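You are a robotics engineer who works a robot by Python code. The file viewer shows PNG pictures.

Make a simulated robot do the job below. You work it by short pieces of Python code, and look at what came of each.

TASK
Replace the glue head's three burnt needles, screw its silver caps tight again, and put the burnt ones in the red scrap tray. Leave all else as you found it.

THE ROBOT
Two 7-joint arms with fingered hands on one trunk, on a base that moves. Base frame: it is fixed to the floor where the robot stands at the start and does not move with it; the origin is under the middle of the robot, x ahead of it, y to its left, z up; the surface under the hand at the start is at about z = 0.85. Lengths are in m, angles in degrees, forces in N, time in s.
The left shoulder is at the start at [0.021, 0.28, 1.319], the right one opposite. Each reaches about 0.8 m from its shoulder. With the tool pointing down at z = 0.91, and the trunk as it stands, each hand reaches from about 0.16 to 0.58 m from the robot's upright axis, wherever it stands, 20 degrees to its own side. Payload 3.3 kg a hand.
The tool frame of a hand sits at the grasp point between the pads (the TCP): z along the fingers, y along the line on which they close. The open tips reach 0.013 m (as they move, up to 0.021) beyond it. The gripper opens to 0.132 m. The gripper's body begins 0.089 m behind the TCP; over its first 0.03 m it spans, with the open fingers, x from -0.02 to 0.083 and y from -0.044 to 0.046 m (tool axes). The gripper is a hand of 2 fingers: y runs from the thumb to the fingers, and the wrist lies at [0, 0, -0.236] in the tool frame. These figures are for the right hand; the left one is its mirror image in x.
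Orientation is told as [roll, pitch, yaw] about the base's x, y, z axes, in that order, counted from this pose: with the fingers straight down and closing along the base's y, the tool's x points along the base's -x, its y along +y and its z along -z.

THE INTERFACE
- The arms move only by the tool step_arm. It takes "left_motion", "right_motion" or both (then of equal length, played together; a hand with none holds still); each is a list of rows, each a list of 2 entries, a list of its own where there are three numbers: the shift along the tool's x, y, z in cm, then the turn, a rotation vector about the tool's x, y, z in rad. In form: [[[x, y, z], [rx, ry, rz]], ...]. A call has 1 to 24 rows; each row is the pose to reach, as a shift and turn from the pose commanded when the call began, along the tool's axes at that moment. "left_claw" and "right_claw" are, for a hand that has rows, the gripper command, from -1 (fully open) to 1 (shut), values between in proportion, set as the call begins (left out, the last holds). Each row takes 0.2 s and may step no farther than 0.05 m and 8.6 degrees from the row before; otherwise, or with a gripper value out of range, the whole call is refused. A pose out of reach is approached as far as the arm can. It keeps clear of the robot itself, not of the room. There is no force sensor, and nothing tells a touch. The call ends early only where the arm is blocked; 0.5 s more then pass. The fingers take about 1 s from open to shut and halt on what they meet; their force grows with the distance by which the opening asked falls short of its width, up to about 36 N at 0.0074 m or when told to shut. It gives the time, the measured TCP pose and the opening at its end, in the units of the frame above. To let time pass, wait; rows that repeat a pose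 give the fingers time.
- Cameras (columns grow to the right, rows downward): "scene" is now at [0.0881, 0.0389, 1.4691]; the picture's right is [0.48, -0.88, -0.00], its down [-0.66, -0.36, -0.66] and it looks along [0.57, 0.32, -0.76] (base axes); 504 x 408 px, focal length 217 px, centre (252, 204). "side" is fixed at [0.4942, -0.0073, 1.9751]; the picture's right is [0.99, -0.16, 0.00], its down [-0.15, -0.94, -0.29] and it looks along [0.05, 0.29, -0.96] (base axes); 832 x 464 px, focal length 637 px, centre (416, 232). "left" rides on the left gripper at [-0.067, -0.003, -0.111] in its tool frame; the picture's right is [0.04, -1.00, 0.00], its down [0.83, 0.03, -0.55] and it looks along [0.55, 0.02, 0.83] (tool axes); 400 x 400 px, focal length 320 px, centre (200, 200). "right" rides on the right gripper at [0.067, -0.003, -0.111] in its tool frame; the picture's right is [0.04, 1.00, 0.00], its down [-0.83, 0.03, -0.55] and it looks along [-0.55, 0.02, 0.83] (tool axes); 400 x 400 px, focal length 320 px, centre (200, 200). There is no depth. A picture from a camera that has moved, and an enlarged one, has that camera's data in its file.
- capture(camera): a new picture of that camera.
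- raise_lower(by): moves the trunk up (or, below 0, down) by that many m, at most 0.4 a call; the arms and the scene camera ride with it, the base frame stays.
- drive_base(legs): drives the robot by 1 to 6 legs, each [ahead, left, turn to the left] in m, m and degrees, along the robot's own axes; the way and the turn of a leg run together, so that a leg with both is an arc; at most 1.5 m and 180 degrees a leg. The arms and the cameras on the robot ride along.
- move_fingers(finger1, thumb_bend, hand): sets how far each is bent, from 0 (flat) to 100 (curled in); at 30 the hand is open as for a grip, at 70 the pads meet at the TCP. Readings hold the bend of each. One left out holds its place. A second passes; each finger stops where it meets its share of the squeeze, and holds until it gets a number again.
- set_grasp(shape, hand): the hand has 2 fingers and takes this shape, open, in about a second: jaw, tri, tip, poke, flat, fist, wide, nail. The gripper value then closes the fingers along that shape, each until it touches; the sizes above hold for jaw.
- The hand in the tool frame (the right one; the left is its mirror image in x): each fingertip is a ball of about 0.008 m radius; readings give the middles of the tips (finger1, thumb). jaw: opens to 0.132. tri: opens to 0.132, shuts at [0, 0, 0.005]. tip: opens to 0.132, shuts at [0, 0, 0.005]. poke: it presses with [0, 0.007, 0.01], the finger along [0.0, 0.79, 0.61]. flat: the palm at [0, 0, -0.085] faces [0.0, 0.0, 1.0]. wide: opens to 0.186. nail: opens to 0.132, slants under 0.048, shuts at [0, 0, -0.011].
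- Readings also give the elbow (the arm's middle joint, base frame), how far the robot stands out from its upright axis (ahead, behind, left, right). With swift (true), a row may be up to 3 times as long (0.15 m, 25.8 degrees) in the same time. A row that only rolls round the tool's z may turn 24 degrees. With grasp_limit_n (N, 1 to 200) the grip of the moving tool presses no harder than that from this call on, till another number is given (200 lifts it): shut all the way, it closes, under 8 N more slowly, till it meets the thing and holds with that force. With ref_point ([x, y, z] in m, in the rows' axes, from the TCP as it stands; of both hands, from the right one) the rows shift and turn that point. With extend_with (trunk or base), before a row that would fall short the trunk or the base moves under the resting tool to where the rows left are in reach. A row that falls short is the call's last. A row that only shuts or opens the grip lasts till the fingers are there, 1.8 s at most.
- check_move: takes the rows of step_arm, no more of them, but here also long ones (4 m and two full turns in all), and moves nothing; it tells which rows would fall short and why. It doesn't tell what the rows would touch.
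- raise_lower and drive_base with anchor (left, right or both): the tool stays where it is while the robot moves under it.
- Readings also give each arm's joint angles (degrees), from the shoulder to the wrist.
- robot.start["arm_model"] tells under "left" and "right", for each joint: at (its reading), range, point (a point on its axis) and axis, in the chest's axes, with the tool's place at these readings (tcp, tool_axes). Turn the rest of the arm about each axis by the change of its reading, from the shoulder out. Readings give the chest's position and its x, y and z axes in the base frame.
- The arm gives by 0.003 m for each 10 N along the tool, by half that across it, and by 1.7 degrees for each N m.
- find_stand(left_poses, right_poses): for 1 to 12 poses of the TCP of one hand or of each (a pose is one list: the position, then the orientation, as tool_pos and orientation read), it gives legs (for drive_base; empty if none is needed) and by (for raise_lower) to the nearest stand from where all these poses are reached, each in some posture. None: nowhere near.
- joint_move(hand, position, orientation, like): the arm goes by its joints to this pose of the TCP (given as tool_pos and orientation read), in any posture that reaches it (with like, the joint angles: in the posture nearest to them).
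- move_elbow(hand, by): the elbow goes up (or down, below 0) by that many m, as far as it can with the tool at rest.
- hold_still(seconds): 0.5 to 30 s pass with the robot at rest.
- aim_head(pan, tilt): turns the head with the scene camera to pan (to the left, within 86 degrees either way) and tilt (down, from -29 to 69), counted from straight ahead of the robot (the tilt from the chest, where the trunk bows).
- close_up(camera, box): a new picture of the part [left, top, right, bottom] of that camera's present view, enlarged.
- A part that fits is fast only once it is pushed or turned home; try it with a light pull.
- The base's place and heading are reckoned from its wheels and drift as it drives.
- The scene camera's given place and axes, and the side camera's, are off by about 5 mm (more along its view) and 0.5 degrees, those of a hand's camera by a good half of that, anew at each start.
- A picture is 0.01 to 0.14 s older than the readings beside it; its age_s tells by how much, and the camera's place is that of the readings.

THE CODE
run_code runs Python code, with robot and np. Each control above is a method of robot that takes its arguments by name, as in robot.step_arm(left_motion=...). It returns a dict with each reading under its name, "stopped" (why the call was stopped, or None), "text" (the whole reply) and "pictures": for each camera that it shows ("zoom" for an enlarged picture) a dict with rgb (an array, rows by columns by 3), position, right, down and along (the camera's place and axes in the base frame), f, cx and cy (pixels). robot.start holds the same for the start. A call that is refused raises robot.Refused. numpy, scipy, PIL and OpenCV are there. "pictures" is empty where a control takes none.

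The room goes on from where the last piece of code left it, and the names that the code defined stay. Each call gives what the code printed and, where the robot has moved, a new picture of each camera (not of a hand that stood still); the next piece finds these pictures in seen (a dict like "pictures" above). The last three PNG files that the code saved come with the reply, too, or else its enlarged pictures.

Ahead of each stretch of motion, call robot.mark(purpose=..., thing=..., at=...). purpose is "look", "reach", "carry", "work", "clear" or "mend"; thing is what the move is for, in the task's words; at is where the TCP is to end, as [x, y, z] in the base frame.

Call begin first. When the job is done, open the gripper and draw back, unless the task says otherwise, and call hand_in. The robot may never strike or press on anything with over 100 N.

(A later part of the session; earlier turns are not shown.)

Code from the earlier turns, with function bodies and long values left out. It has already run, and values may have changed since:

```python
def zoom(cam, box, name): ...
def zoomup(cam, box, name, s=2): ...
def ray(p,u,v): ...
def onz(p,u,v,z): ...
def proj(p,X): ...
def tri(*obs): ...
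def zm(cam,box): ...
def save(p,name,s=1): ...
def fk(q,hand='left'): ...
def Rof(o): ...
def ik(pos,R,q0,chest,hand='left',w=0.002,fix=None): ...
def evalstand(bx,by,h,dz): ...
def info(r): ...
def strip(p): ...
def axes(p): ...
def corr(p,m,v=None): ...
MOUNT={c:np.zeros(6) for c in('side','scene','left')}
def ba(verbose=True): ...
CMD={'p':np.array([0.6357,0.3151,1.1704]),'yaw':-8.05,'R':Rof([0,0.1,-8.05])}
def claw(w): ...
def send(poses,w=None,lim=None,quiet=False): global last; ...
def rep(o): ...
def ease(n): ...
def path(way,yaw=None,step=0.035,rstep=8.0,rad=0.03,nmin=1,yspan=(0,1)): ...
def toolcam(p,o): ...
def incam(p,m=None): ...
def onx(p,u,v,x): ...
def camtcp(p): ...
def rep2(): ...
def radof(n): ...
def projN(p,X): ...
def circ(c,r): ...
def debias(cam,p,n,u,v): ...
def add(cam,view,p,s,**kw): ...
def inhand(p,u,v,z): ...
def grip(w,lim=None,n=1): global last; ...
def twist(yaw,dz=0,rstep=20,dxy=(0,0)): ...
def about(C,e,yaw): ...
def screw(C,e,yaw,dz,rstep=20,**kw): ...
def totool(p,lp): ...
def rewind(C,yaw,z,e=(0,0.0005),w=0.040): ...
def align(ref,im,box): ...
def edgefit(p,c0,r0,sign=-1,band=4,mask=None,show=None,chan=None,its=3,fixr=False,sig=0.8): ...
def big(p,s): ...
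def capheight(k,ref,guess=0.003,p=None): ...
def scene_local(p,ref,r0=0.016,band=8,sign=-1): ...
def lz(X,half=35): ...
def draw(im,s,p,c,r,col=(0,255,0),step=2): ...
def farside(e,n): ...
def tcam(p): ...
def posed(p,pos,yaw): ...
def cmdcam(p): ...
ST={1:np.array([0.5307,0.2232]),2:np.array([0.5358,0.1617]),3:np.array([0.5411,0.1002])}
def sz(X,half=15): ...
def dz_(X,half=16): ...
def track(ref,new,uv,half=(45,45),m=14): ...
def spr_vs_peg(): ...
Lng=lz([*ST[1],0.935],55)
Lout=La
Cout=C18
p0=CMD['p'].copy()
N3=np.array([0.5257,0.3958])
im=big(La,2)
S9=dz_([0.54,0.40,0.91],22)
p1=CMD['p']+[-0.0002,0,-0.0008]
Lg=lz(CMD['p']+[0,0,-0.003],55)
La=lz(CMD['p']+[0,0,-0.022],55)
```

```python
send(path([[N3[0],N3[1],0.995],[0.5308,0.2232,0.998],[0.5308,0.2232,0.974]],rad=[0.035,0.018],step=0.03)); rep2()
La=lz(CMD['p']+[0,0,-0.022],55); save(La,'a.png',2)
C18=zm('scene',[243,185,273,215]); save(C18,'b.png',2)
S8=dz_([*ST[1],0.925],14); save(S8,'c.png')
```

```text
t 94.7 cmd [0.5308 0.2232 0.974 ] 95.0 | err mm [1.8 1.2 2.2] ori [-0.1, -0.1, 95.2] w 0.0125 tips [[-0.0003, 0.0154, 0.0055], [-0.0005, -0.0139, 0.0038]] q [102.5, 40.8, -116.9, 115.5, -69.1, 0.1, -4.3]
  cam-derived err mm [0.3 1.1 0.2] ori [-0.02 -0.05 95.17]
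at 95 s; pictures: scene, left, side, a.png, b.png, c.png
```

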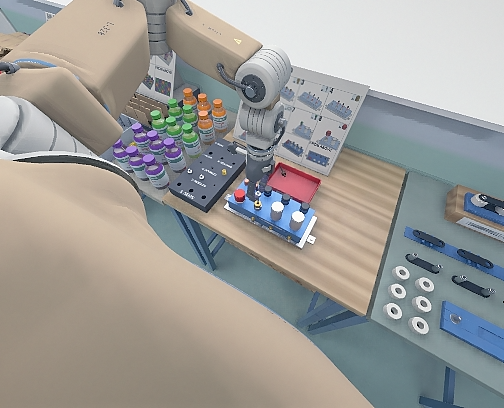

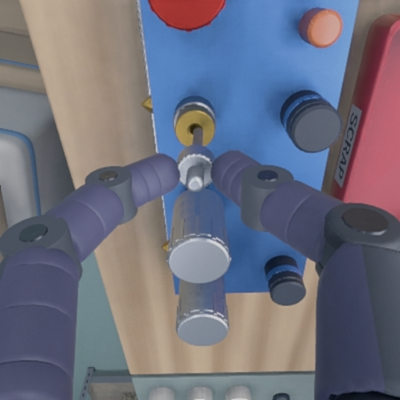

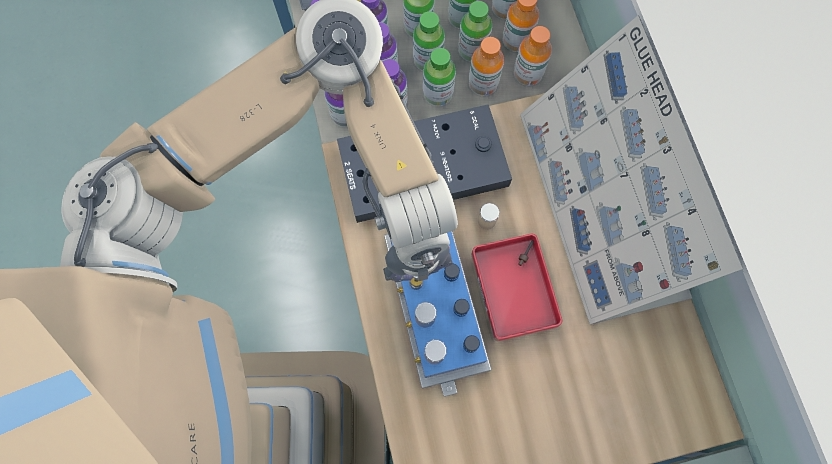

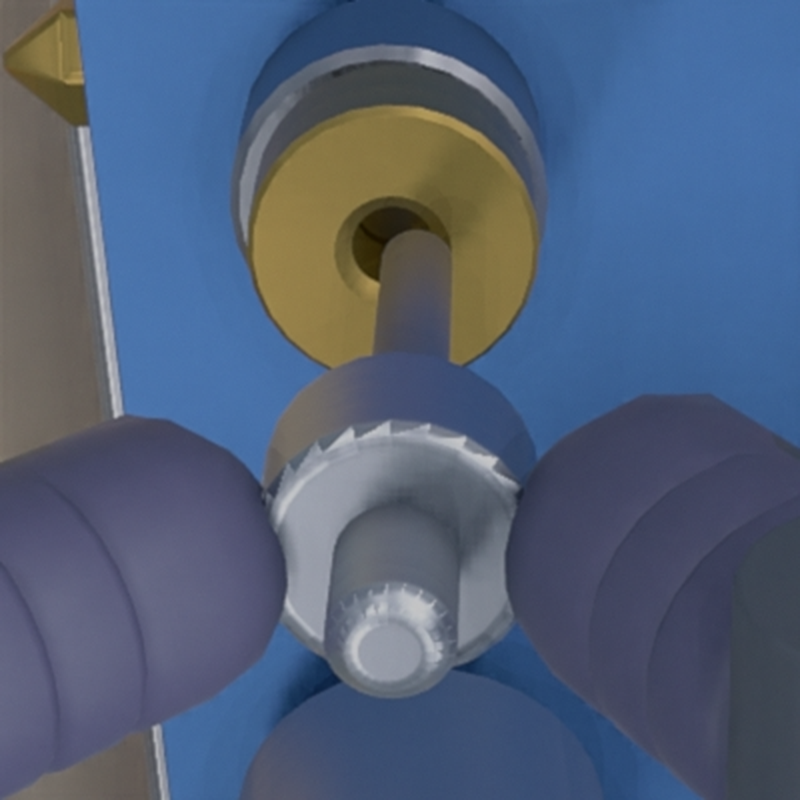

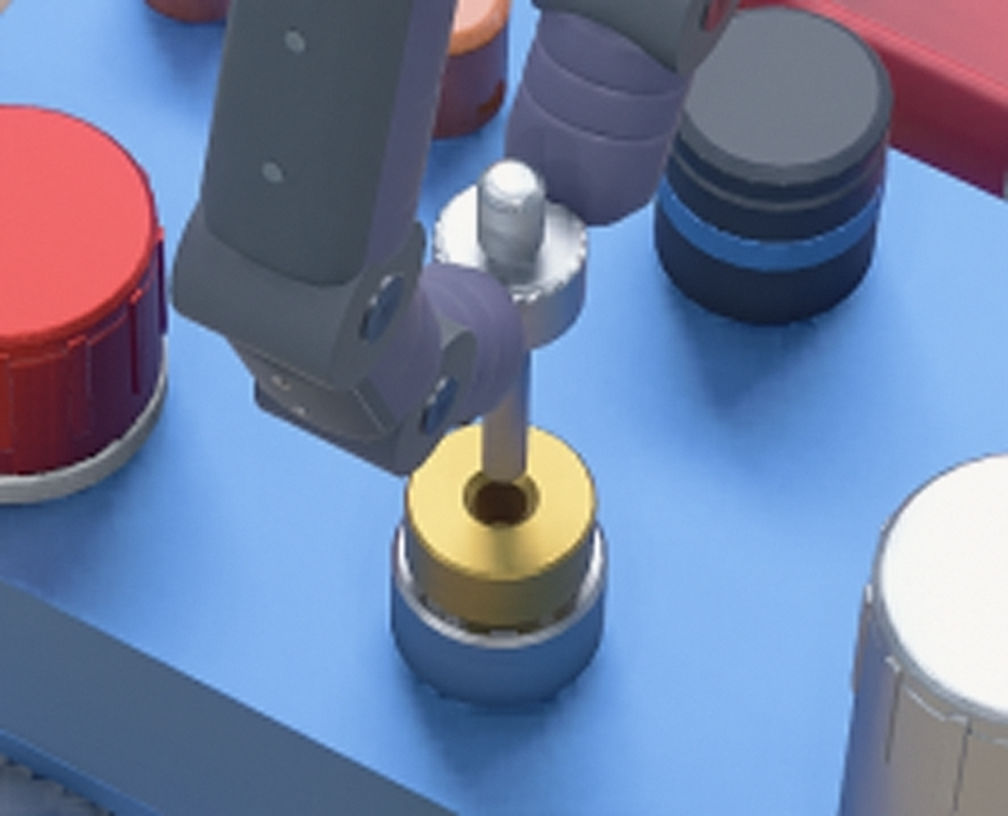

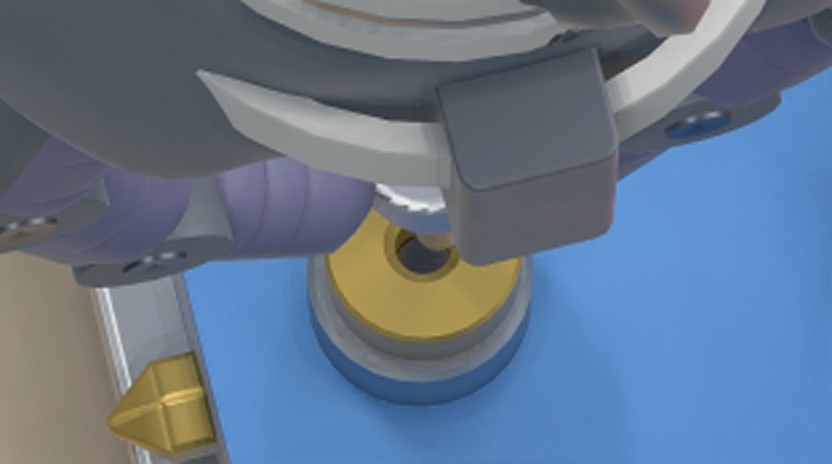

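```python
def rel2(Lp,Cp,tipL,tipC,holeL,holeC,s=2):
    Cc_=corr(Cp,MOUNT['scene']) if 'posed' not in Cp else Cp
    h,e1=tri((Lp,holeL[0]/s,holeL[1]/s),(Cc_,holeC[0]/s,holeC[1]/s)); t,e2=tri((Lp,tipL[0]/s,tipL[1]/s),(Cc_,tipC[0]/s,tipC[1]/s))
    print('hole',h,'tip-hole mm',np.round((t-h)*1000,2),np.round(np.array([e1[0],e2[0]])*1000,2)); return t-h
d=rel2(La,C18,(417,263),(505,463),(393,250),(501,496))
print('collar'); rel2(La,C18,(396,552),(511,243),(393,250),(501,496))
print('pin'); rel2(La,C18,(391,650),(512,180),(393,250),(501,496))
print('burnt, as it came out'); rel2(Lout,Cout,(412,270),(502,446),(399,243),(502,491)); rel2(Lout,Cout,(408,651),(511,150),(399,243),(502,491))
```

```text
hole [0.53   0.2231 0.9266] tip-hole mm [1.65 0.69 3.87] [0.16 0.12]
collar
hole [0.53   0.2231 0.9266] tip-hole mm [ 0.63  0.55 45.32] [0.16 0.21]
pin
hole [0.53   0.2231 0.9266] tip-hole mm [ 0.51  0.72 56.02] [0.16 0.27]
burnt, as it came out
hole [0.5305 0.2228 0.9267] tip-hole mm [0.9  0.81 6.95] [0.33 0.36]
hole [0.5305 0.2228 0.9267] tip-hole mm [ 0.92  1.39 59.19] [0.33 0.24]
at 95 s; pictures: none, as the robot has not moved
```

```python
x,y,z=CMD['p']; x1,y1=x-0.0013,y-0.0005
send([([x1,y1,z-0.0008],95),([x1,y1,z-0.003],95),([x1,y1,z-0.006],95),([x1,y1,z-0.009],95)]); rep2()
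La2=lz(CMD['p']+[0,0,-0.022],55); save(np.hstack([La['rgb'],La2['rgb']]),'a.png',2)
C18=zm('scene',[243,185,273,215]); save(C18,'b.png',2)
```

```text
t 95.9 cmd [0.5295 0.2227 0.965 ] 95 | err mm [0.3 0.3 1.7] ori [-0.1, -0.1, 95.2] w 0.0125 tips [[-0.0003, 0.0154, 0.0055], [-0.0005, -0.0139, 0.0038]] q [101.0, 40.5, -117.2, 115.3, -68.3, -1.4, -4.3]
  cam-derived err mm [-0.5 -1.1 -0.1] ori [-0.08 -0.01 95.1 ]
at 96 s; pictures: scene, left, side, a.png, b.png
```

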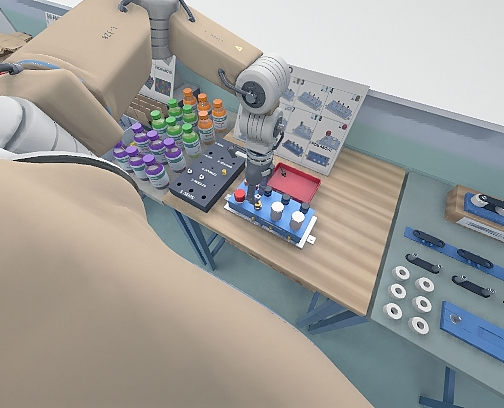

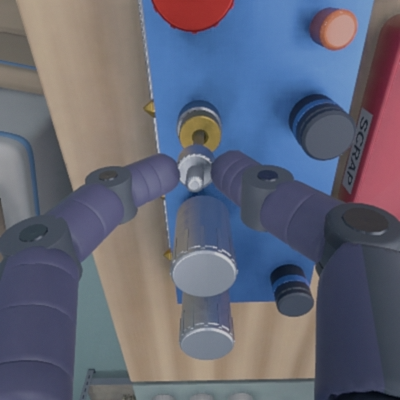

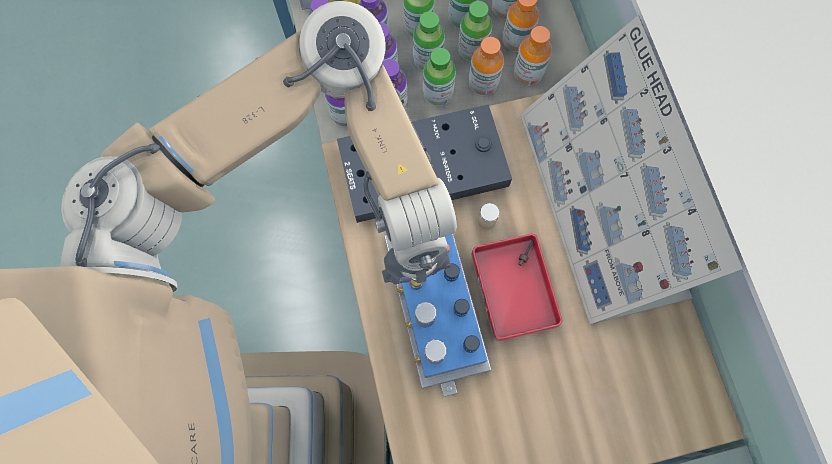

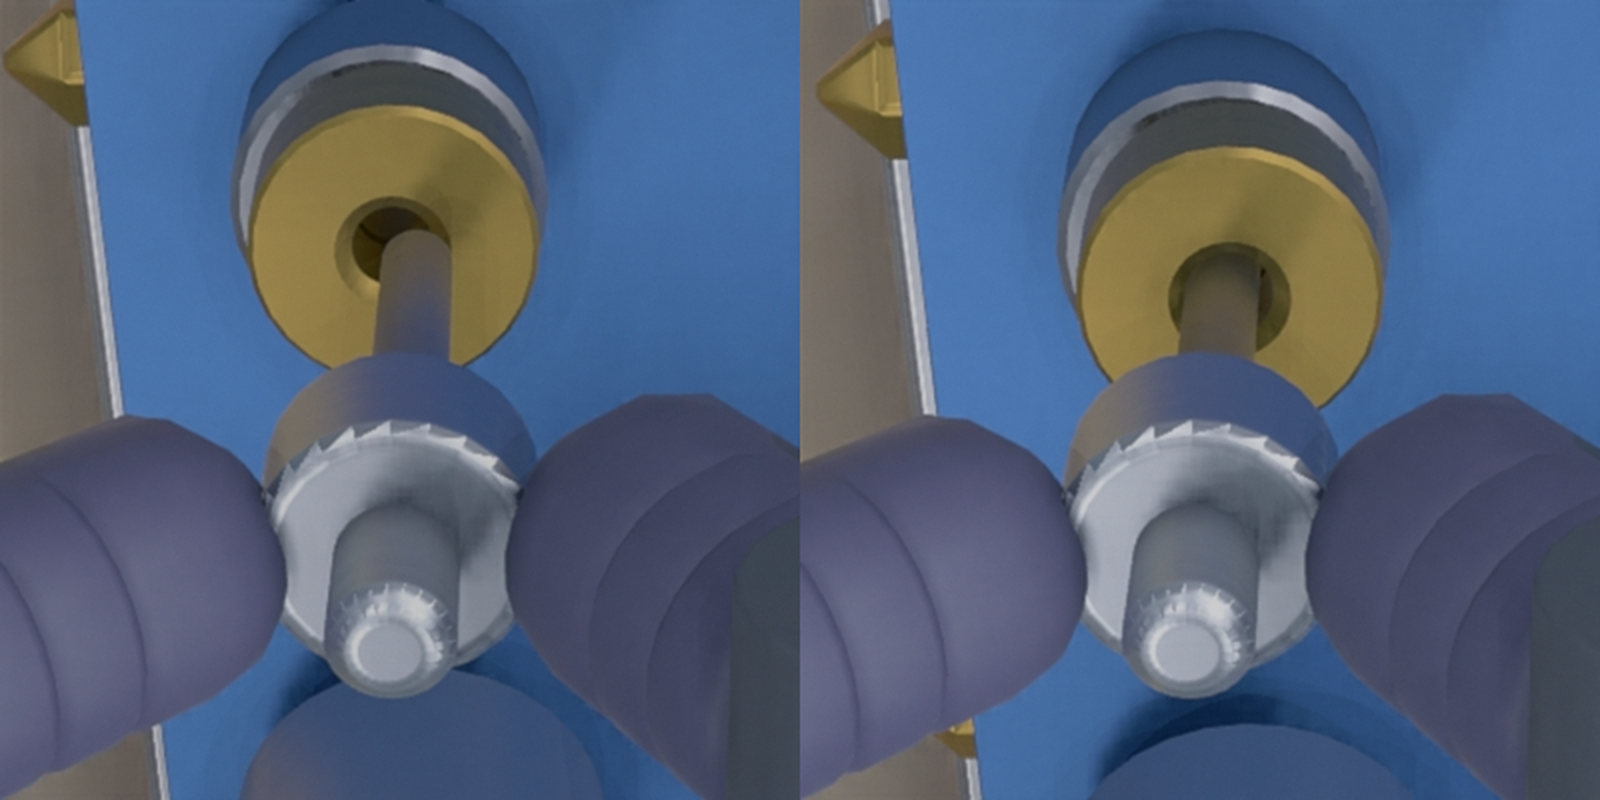

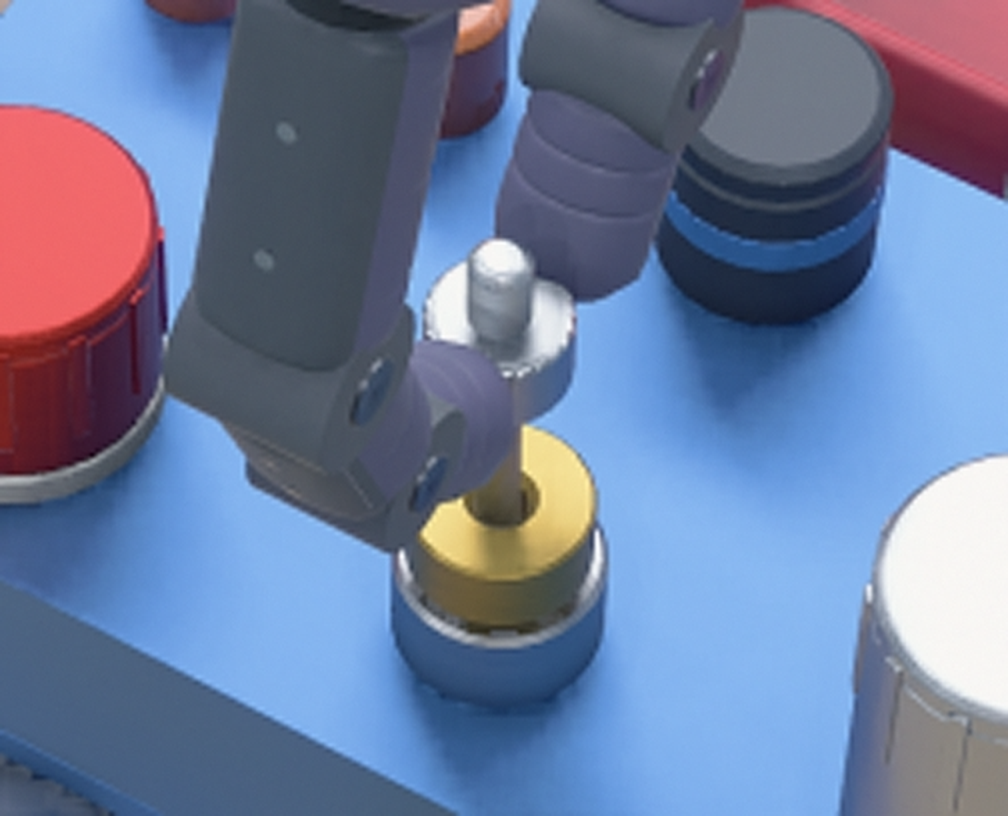

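```python
x,y,z=CMD['p']; x1,y1=0.5311,0.2231
send([([x+0.0008,y+0.0002,0.962],95),([x1,y1,0.957],95),([x1,y1,0.951],95),([x1,y1,0.945],95),([x1,y1,0.940],95),([x1,y1,0.9372],95)]); rep2()
La2=lz([*ST[1],0.935],55); save(np.hstack([Lng['rgb'],La2['rgb']]),'a.png',2)
C18=zm('scene',[243,188,273,218]); save(C18,'b.png',2)
```

```text
t 97.4 cmd [0.5311 0.2231 0.9372] 95 | err mm [ 0.3 -0.7  2.7] ori [0.1, -0.1, 95.3] w 0.0128 tips [[0.0002, 0.0131, 0.0053], [-0.0005, -0.0139, 0.0038]] q [96.8, 39.6, -118.3, 112.2, -65.7, -4.5, -6.5]
  cam-derived err mm [-0.5 -2.3  1.3] ori [-0.01 -0.09 95.05]
at 97 s; pictures: scene, left, side, a.png, b.png
```

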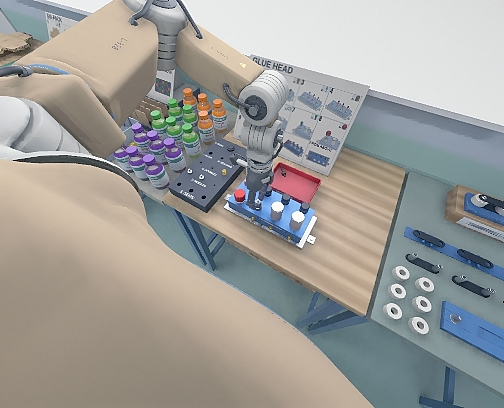

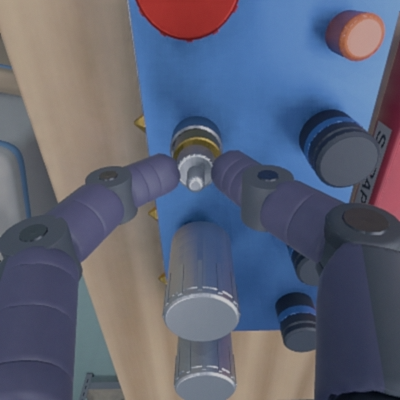

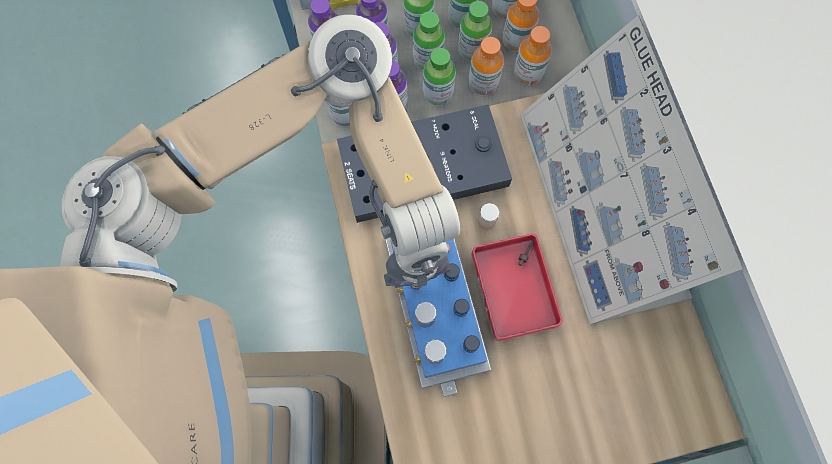

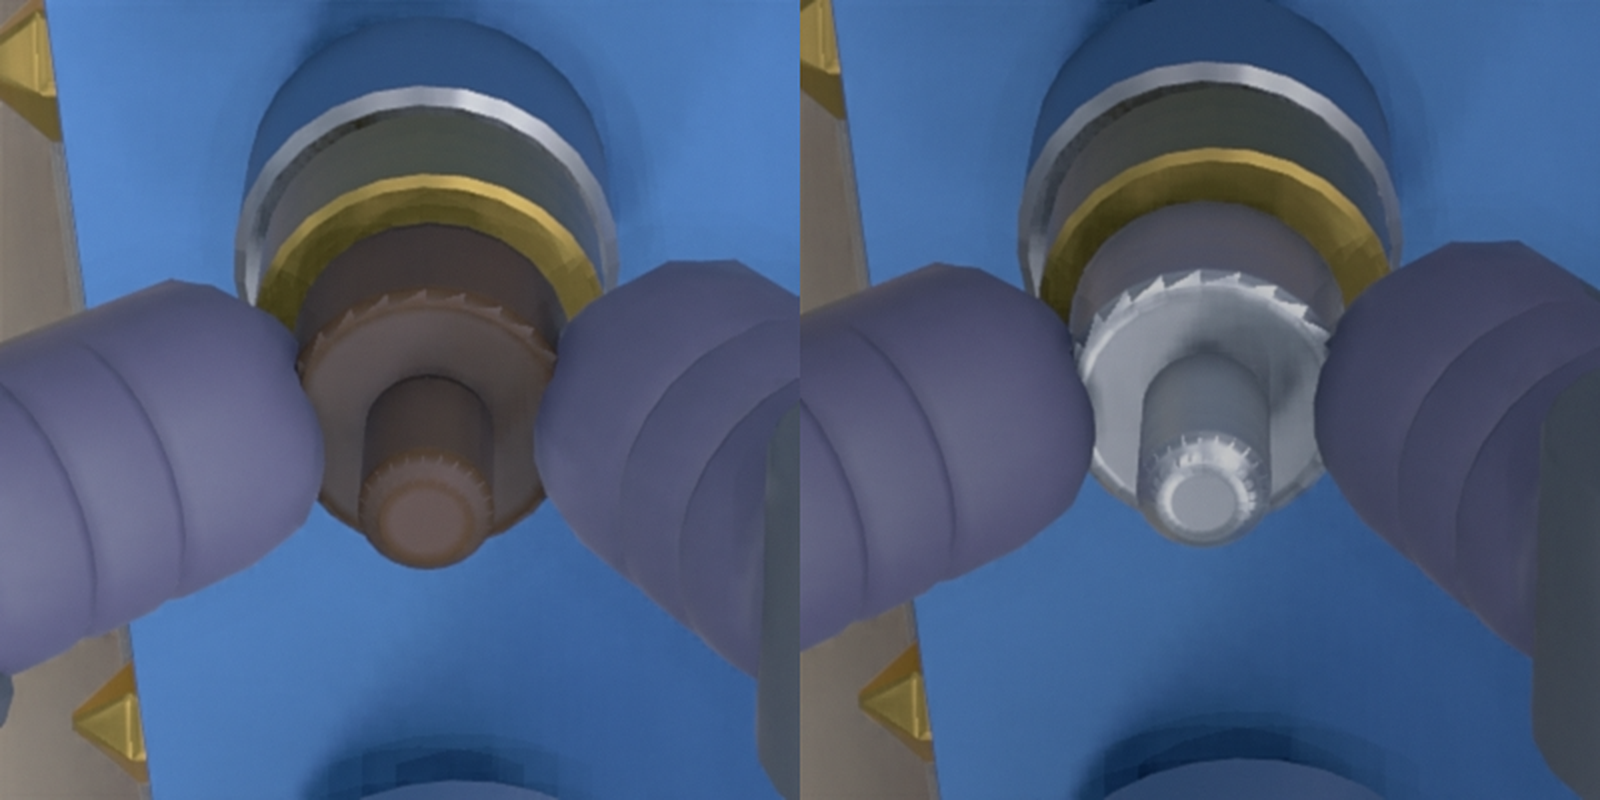

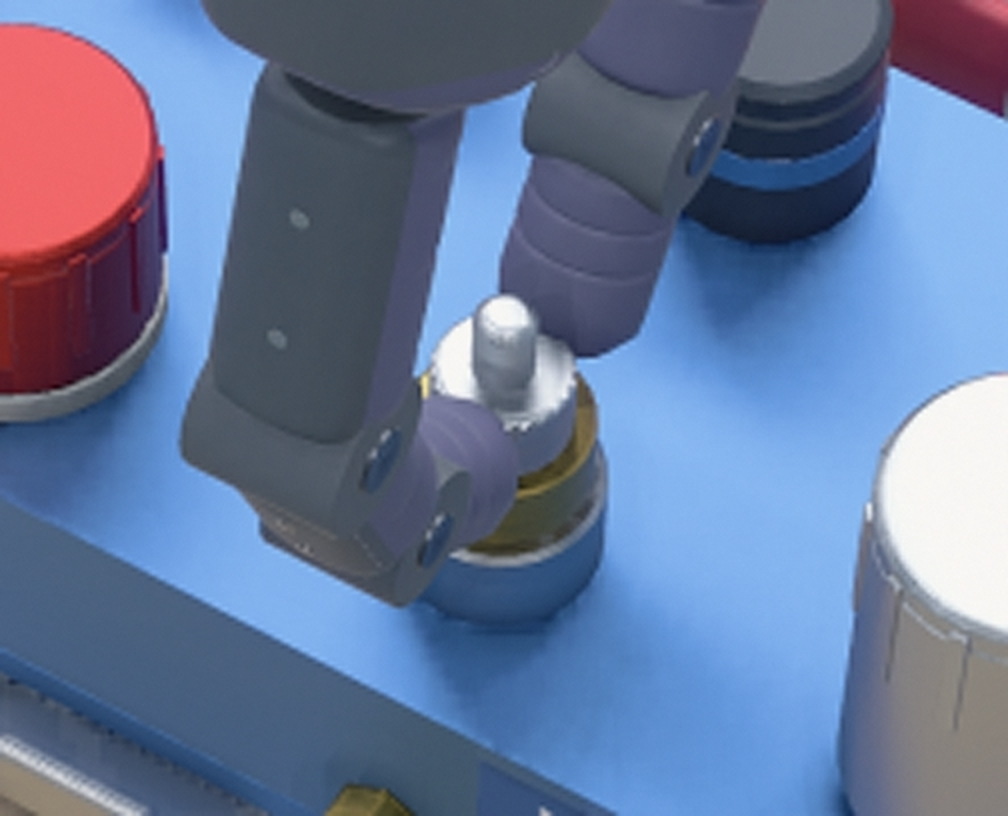

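```python
robot.mark(purpose="clear", thing="first new needle", at=[0.531,0.223,0.97])
p0=CMD['p'].copy()
send([(p0+[0,0,0.001],95),(p0+[0,0,0.002],95)],w=0.027)
robot.mark(purpose="reach", thing="first spring", at=[0.5838,0.4001,0.9056])
send(path([[p0[0],p0[1],0.99],[0.5838,0.4001,0.975],[0.5838,0.4001,0.9056]],rad=[0.025,0.04])); rep2()
La=lz(CMD['p']+[0,0,-0.005],50); im=big(La,2)
for z,r_ in [(0.9072,0.0067),(0.892,0.0067)]: draw(im,2,La,[*CMD['p'][:2],z],r_)
save(im,'a.png')
C18=zm('scene',[243,188,273,218]); save(C18,'b.png',2)
```

```text
t 98.2 cmd [0.5311 0.2231 0.9392] 95 | err mm [-0.1 -0.4  1.2] ori [0.0, -0.1, 95.1] w 0.0243 tips [[-0.0003, 0.0201, 0.0051], [0.0001, -0.0216, 0.0051]] q [96.9, 39.6, -118.2, 112.1, -65.8, -4.3, -6.6]
t 101.4 cmd [0.5838 0.4001 0.9056] 95.0 | err mm [ 0.3 -0.7  2. ] ori [0.0, 0.0, 95.1] w 0.0269 tips [[-0.0008, 0.0217, 0.0057], [0.0001, -0.022, 0.0045]] q [95.1, 57.7, -124.7, 87.1, -59.3, 3.8, -47.3]
  cam-derived err mm [-1.7 -0.3  0.6] ori [ 0.04 -0.05 95.05]
at 101 s; pictures: scene, left, side, a.png, b.png
```

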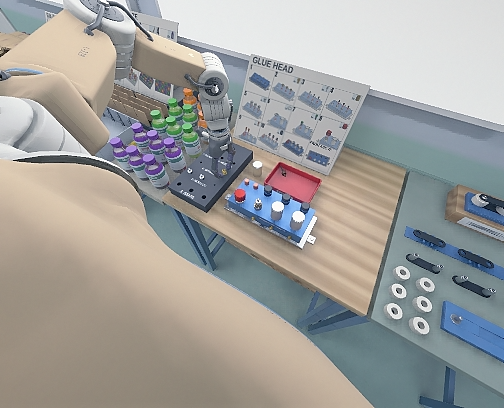

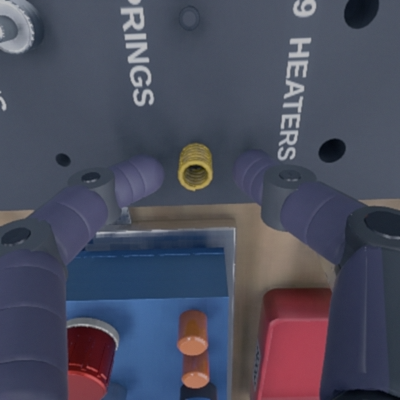

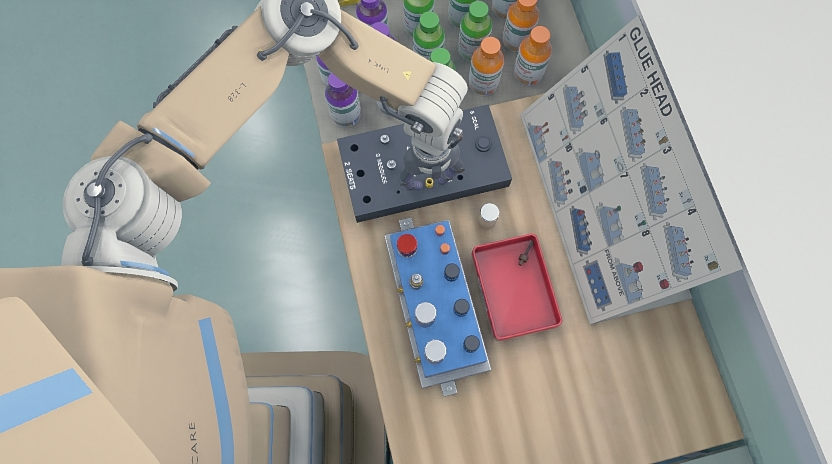

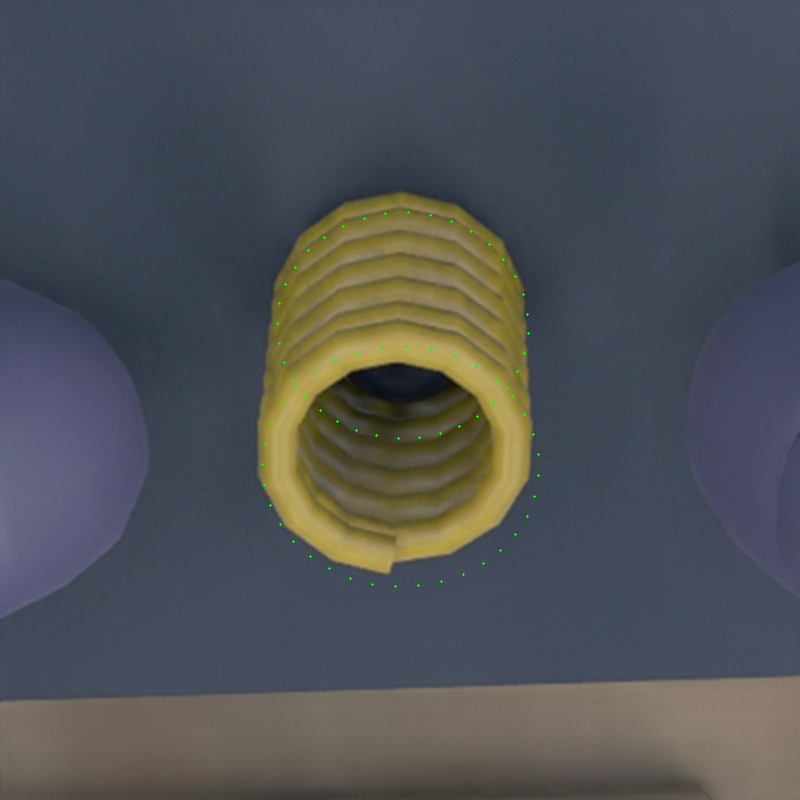

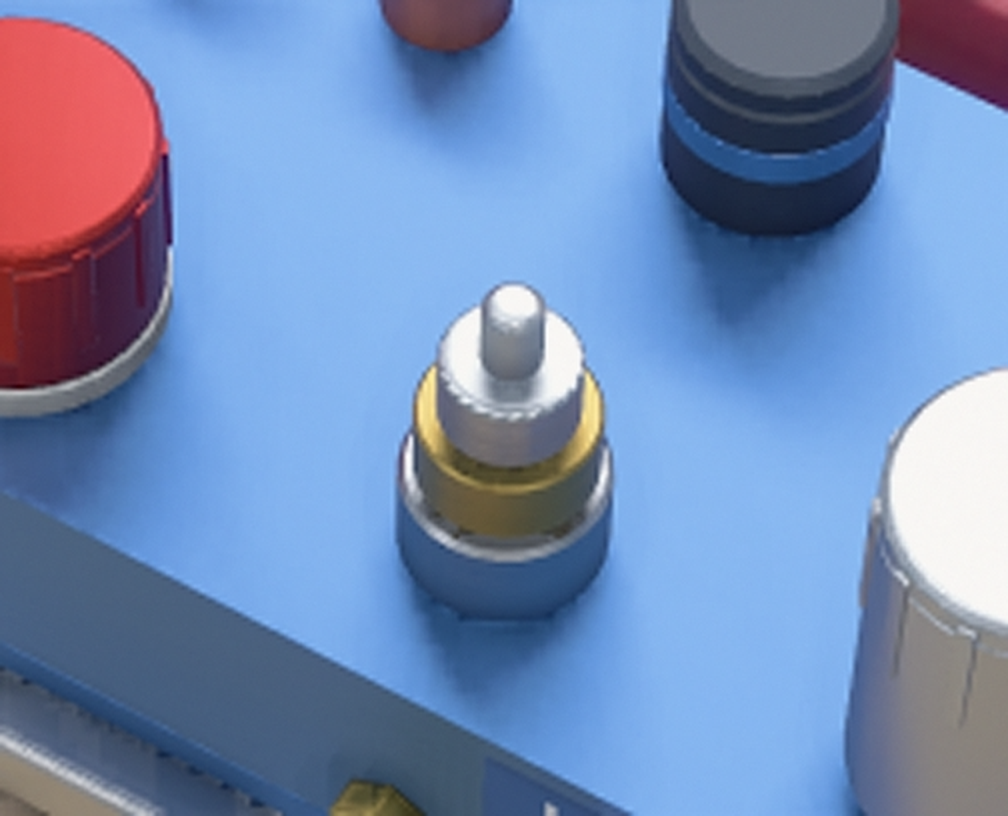

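```python
Cpin=C18
p1=CMD['p']+[-0.0006,0.0007,0]
send([(p1,95)]*4,w=0,lim=6)
Lg=lz(CMD['p']+[0,0,-0.005],50)
robot.mark(purpose="carry", thing="first spring, onto the new needle", at=[0.531,0.2228,0.952])
send(path([[p1[0],p1[1],0.975],[0.5308,0.2228,0.992],[0.5308,0.2228,0.967]],rad=[0.05,0.018],step=0.03)); rep2()
La=lz(CMD['p']+[0,0,-0.015],55); im=big(La,2)
for z,r_ in [(0.9686,0.0067),(0.9535,0.0067),(0.9366,0.008),(0.9266,0.0102)]: draw(im,2,La,[*CMD['p'][:2],z],r_)
save(im,'a.png'); save(Lg,'c.png')
C18=zm('scene',[243,188,273,218]); save(C18,'b.png',2)
```

```text
t 103.2 cmd [0.5832 0.4008 0.9056] 95 | err mm [0.3 0.2 2.5] ori [0.0, 0.0, 95.1] w 0.0102 tips [[0.0, 0.0134, 0.005], [-0.0006, -0.0133, 0.0045]] q [95.1, 57.8, -124.7, 87.0, -59.3, 3.9, -47.4]
t 106.6 cmd [0.5308 0.2228 0.967 ] 95.0 | err mm [-0.2 -1.9  1.5] ori [0.0, -0.1, 95.1] w 0.0101 tips [[0.0, 0.0134, 0.005], [0.0002, -0.0128, 0.004]] q [101.7, 40.2, -117.9, 115.6, -67.8, -1.0, -3.9]
  cam-derived err mm [-1.9 -1.2 -0.3] ori [-0.01 -0.05 95.03]
at 107 s; pictures: scene, left, side, a.png, c.png, b.png
```

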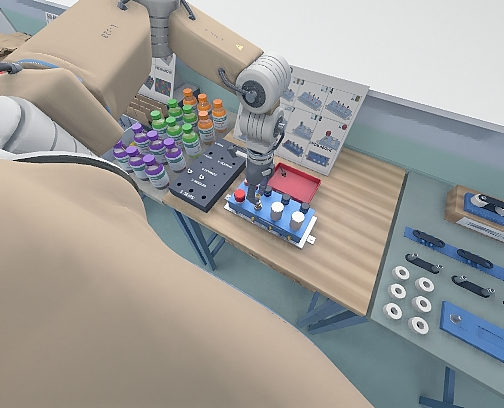

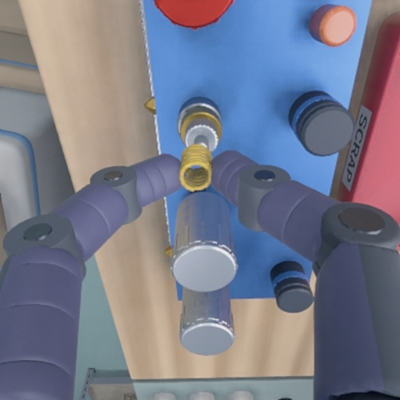

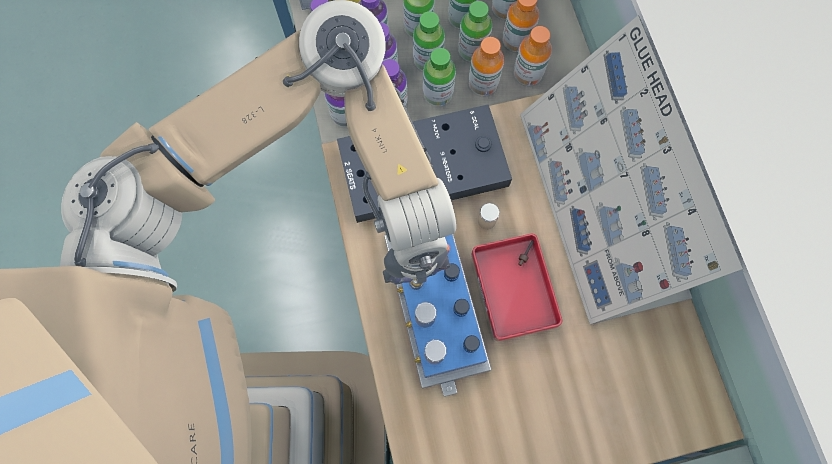

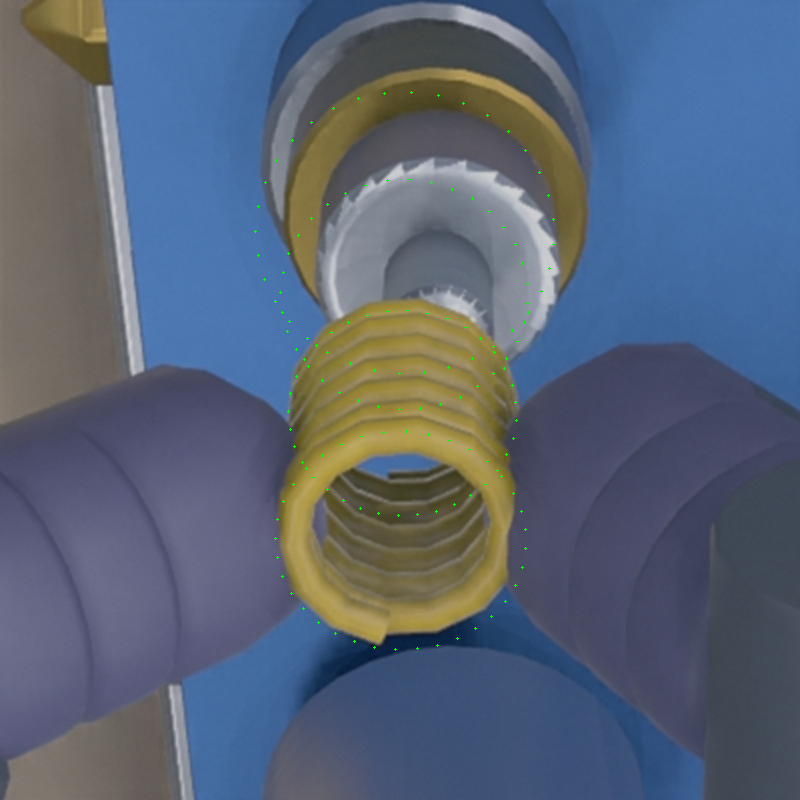

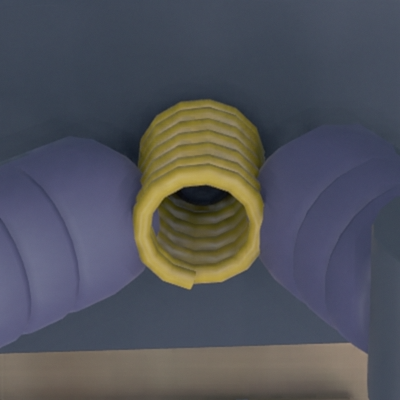

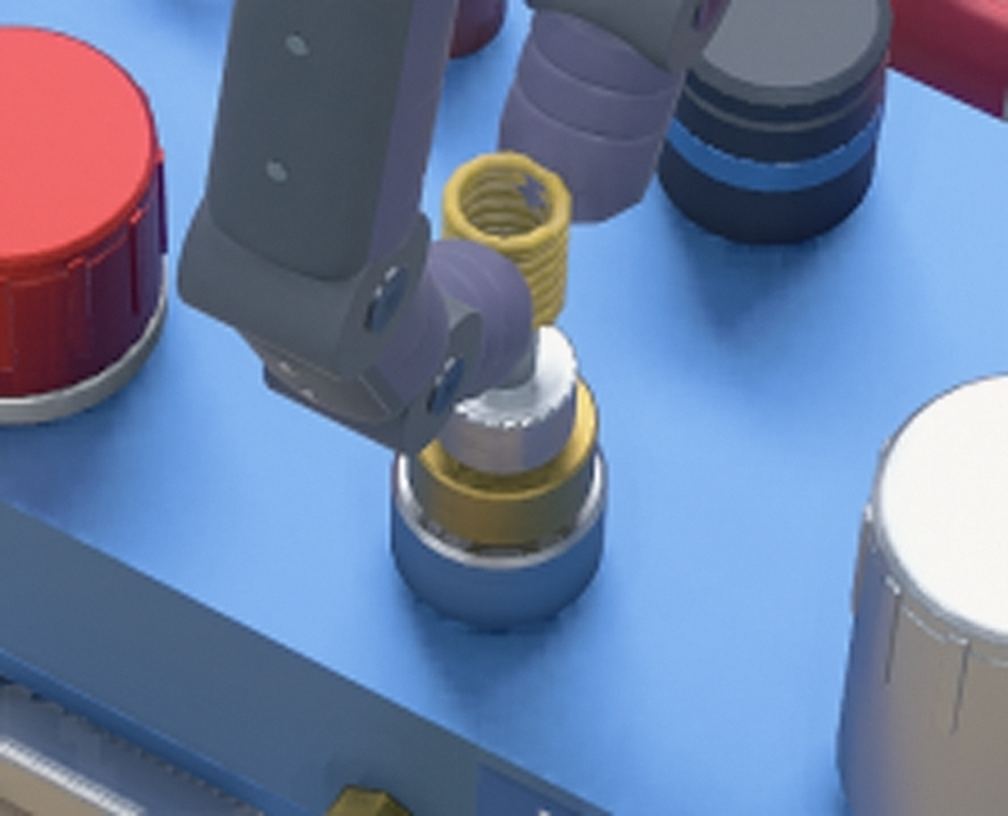

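```python
d=rel2(La,C18,(397,530),(508,201),(439,274),(505,372))
x,y,z=CMD['p']
send([([x-d[0]*0.9,y-d[1],z-0.001],95),([x-d[0]*0.9,y-d[1],z-0.003],95)]); rep2()
La=lz(CMD['p']+[0,0,-0.015],55); im=big(La,2)
for z,r_ in [(CMD['p'][2]+0.0016,0.0067),(CMD['p'][2]-0.0135,0.0067),(0.9366,0.008),(0.9266,0.0102)]: draw(im,2,La,[*CMD['p'][:2],z],r_)
save(im,'a.png')
C18=zm('scene',[243,188,273,218]); save(C18,'b.png',2)
```

```text
hole [0.5325 0.2234 0.9328] tip-hole mm [-2.18 -0.46 34.14] [0.76 0.37]
t 107.3 cmd [0.5328 0.2233 0.964 ] 95 | err mm [-0.9  0.2  1.4] ori [0.0, -0.1, 95.1] w 0.0101 tips [[0.0, 0.0134, 0.005], [0.0002, -0.0128, 0.004]] q [101.3, 40.2, -118.1, 114.5, -67.5, -1.0, -4.9]
  cam-derived err mm [-1.5 -1.1  1.7] ori [-0.06 -0.07 95.14]
at 107 s; pictures: scene, left, side, a.png, b.png
```

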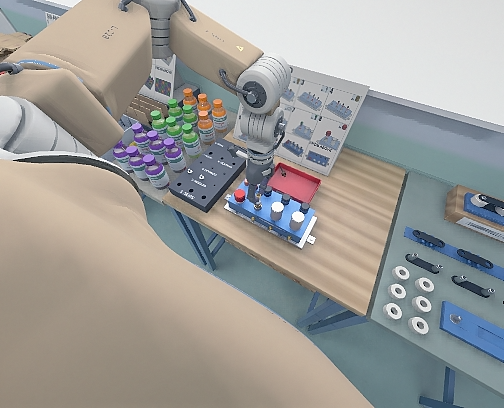

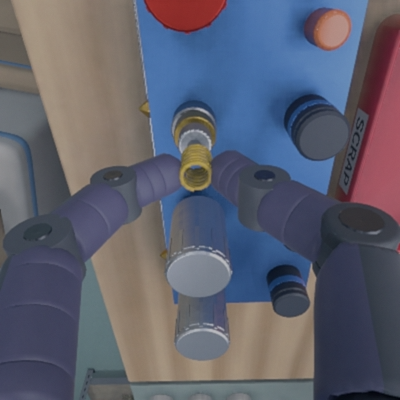

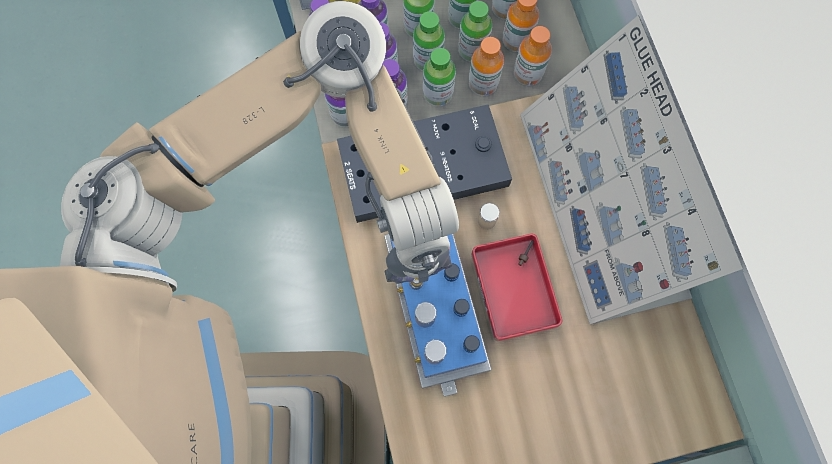

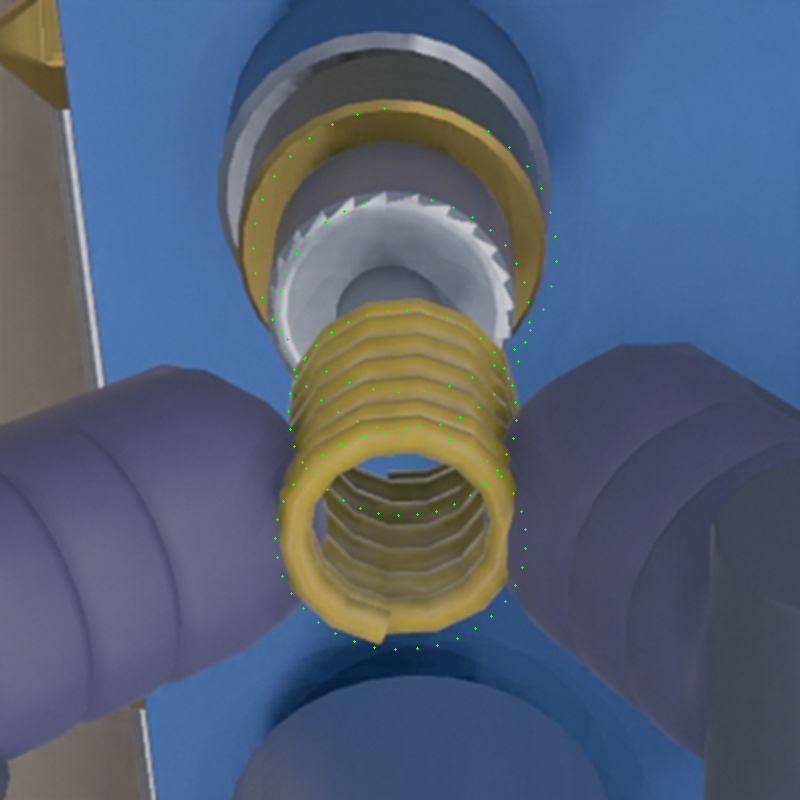

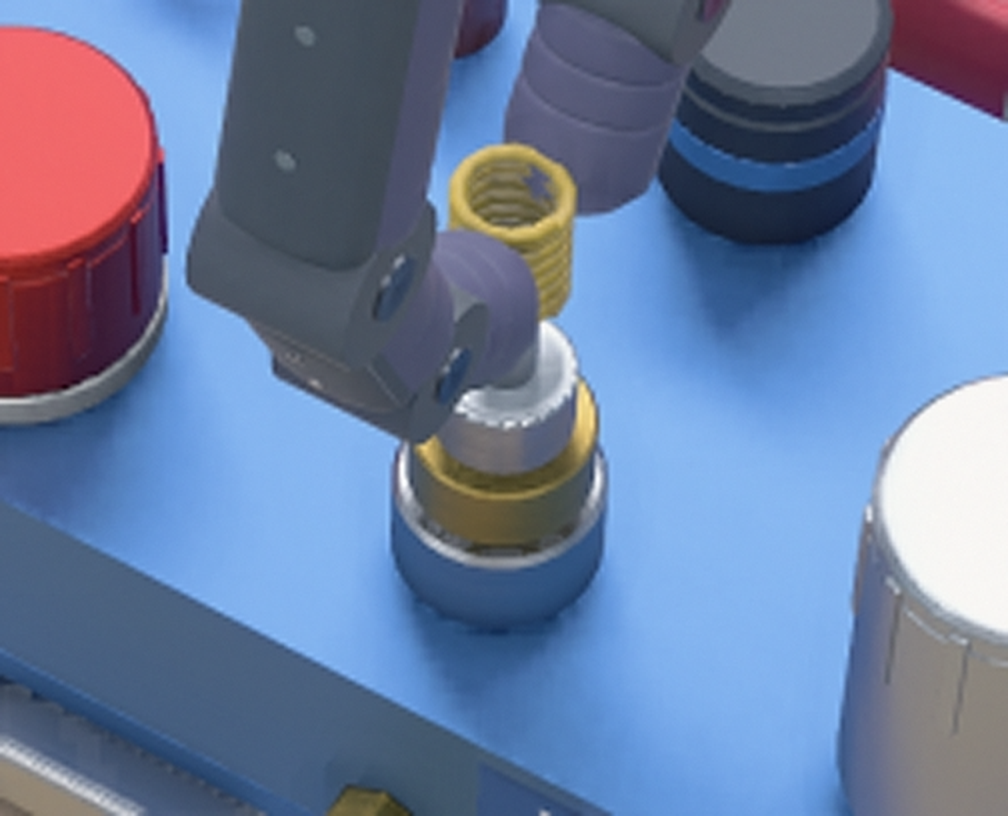

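```python
x,y,z=CMD['p']
send([([x-0.0003,y-0.0001,zz],95) for zz in (0.962,0.959,0.956,0.9535,0.9515)]); rep2()
La2=lz(CMD['p']+[0,0,-0.015],55); print(align(La['rgb'],La2['rgb'],(135,205,262,325)))
save(La2,'a.png',2)
C18=zm('scene',[243,188,273,218]); save(C18,'b.png',2)
```

```text
t 108.6 cmd [0.5325 0.2232 0.9515] 95 | err mm [-0.7  0.1  0.5] ori [0.0, -0.1, 95.1] w 0.0101 tips [[0.0, 0.0134, 0.005], [-0.0001, -0.0133, 0.0036]] q [99.3, 39.8, -118.6, 113.2, -66.3, -2.6, -5.8]
  cam-derived err mm [-1.1 -2.1  0.4] ori [-0.05 -0.03 95.03]
(array([0.0079, 0.8744], dtype=float32), 0.89)
at 109 s; pictures: scene, left, side, a.png, b.png
```

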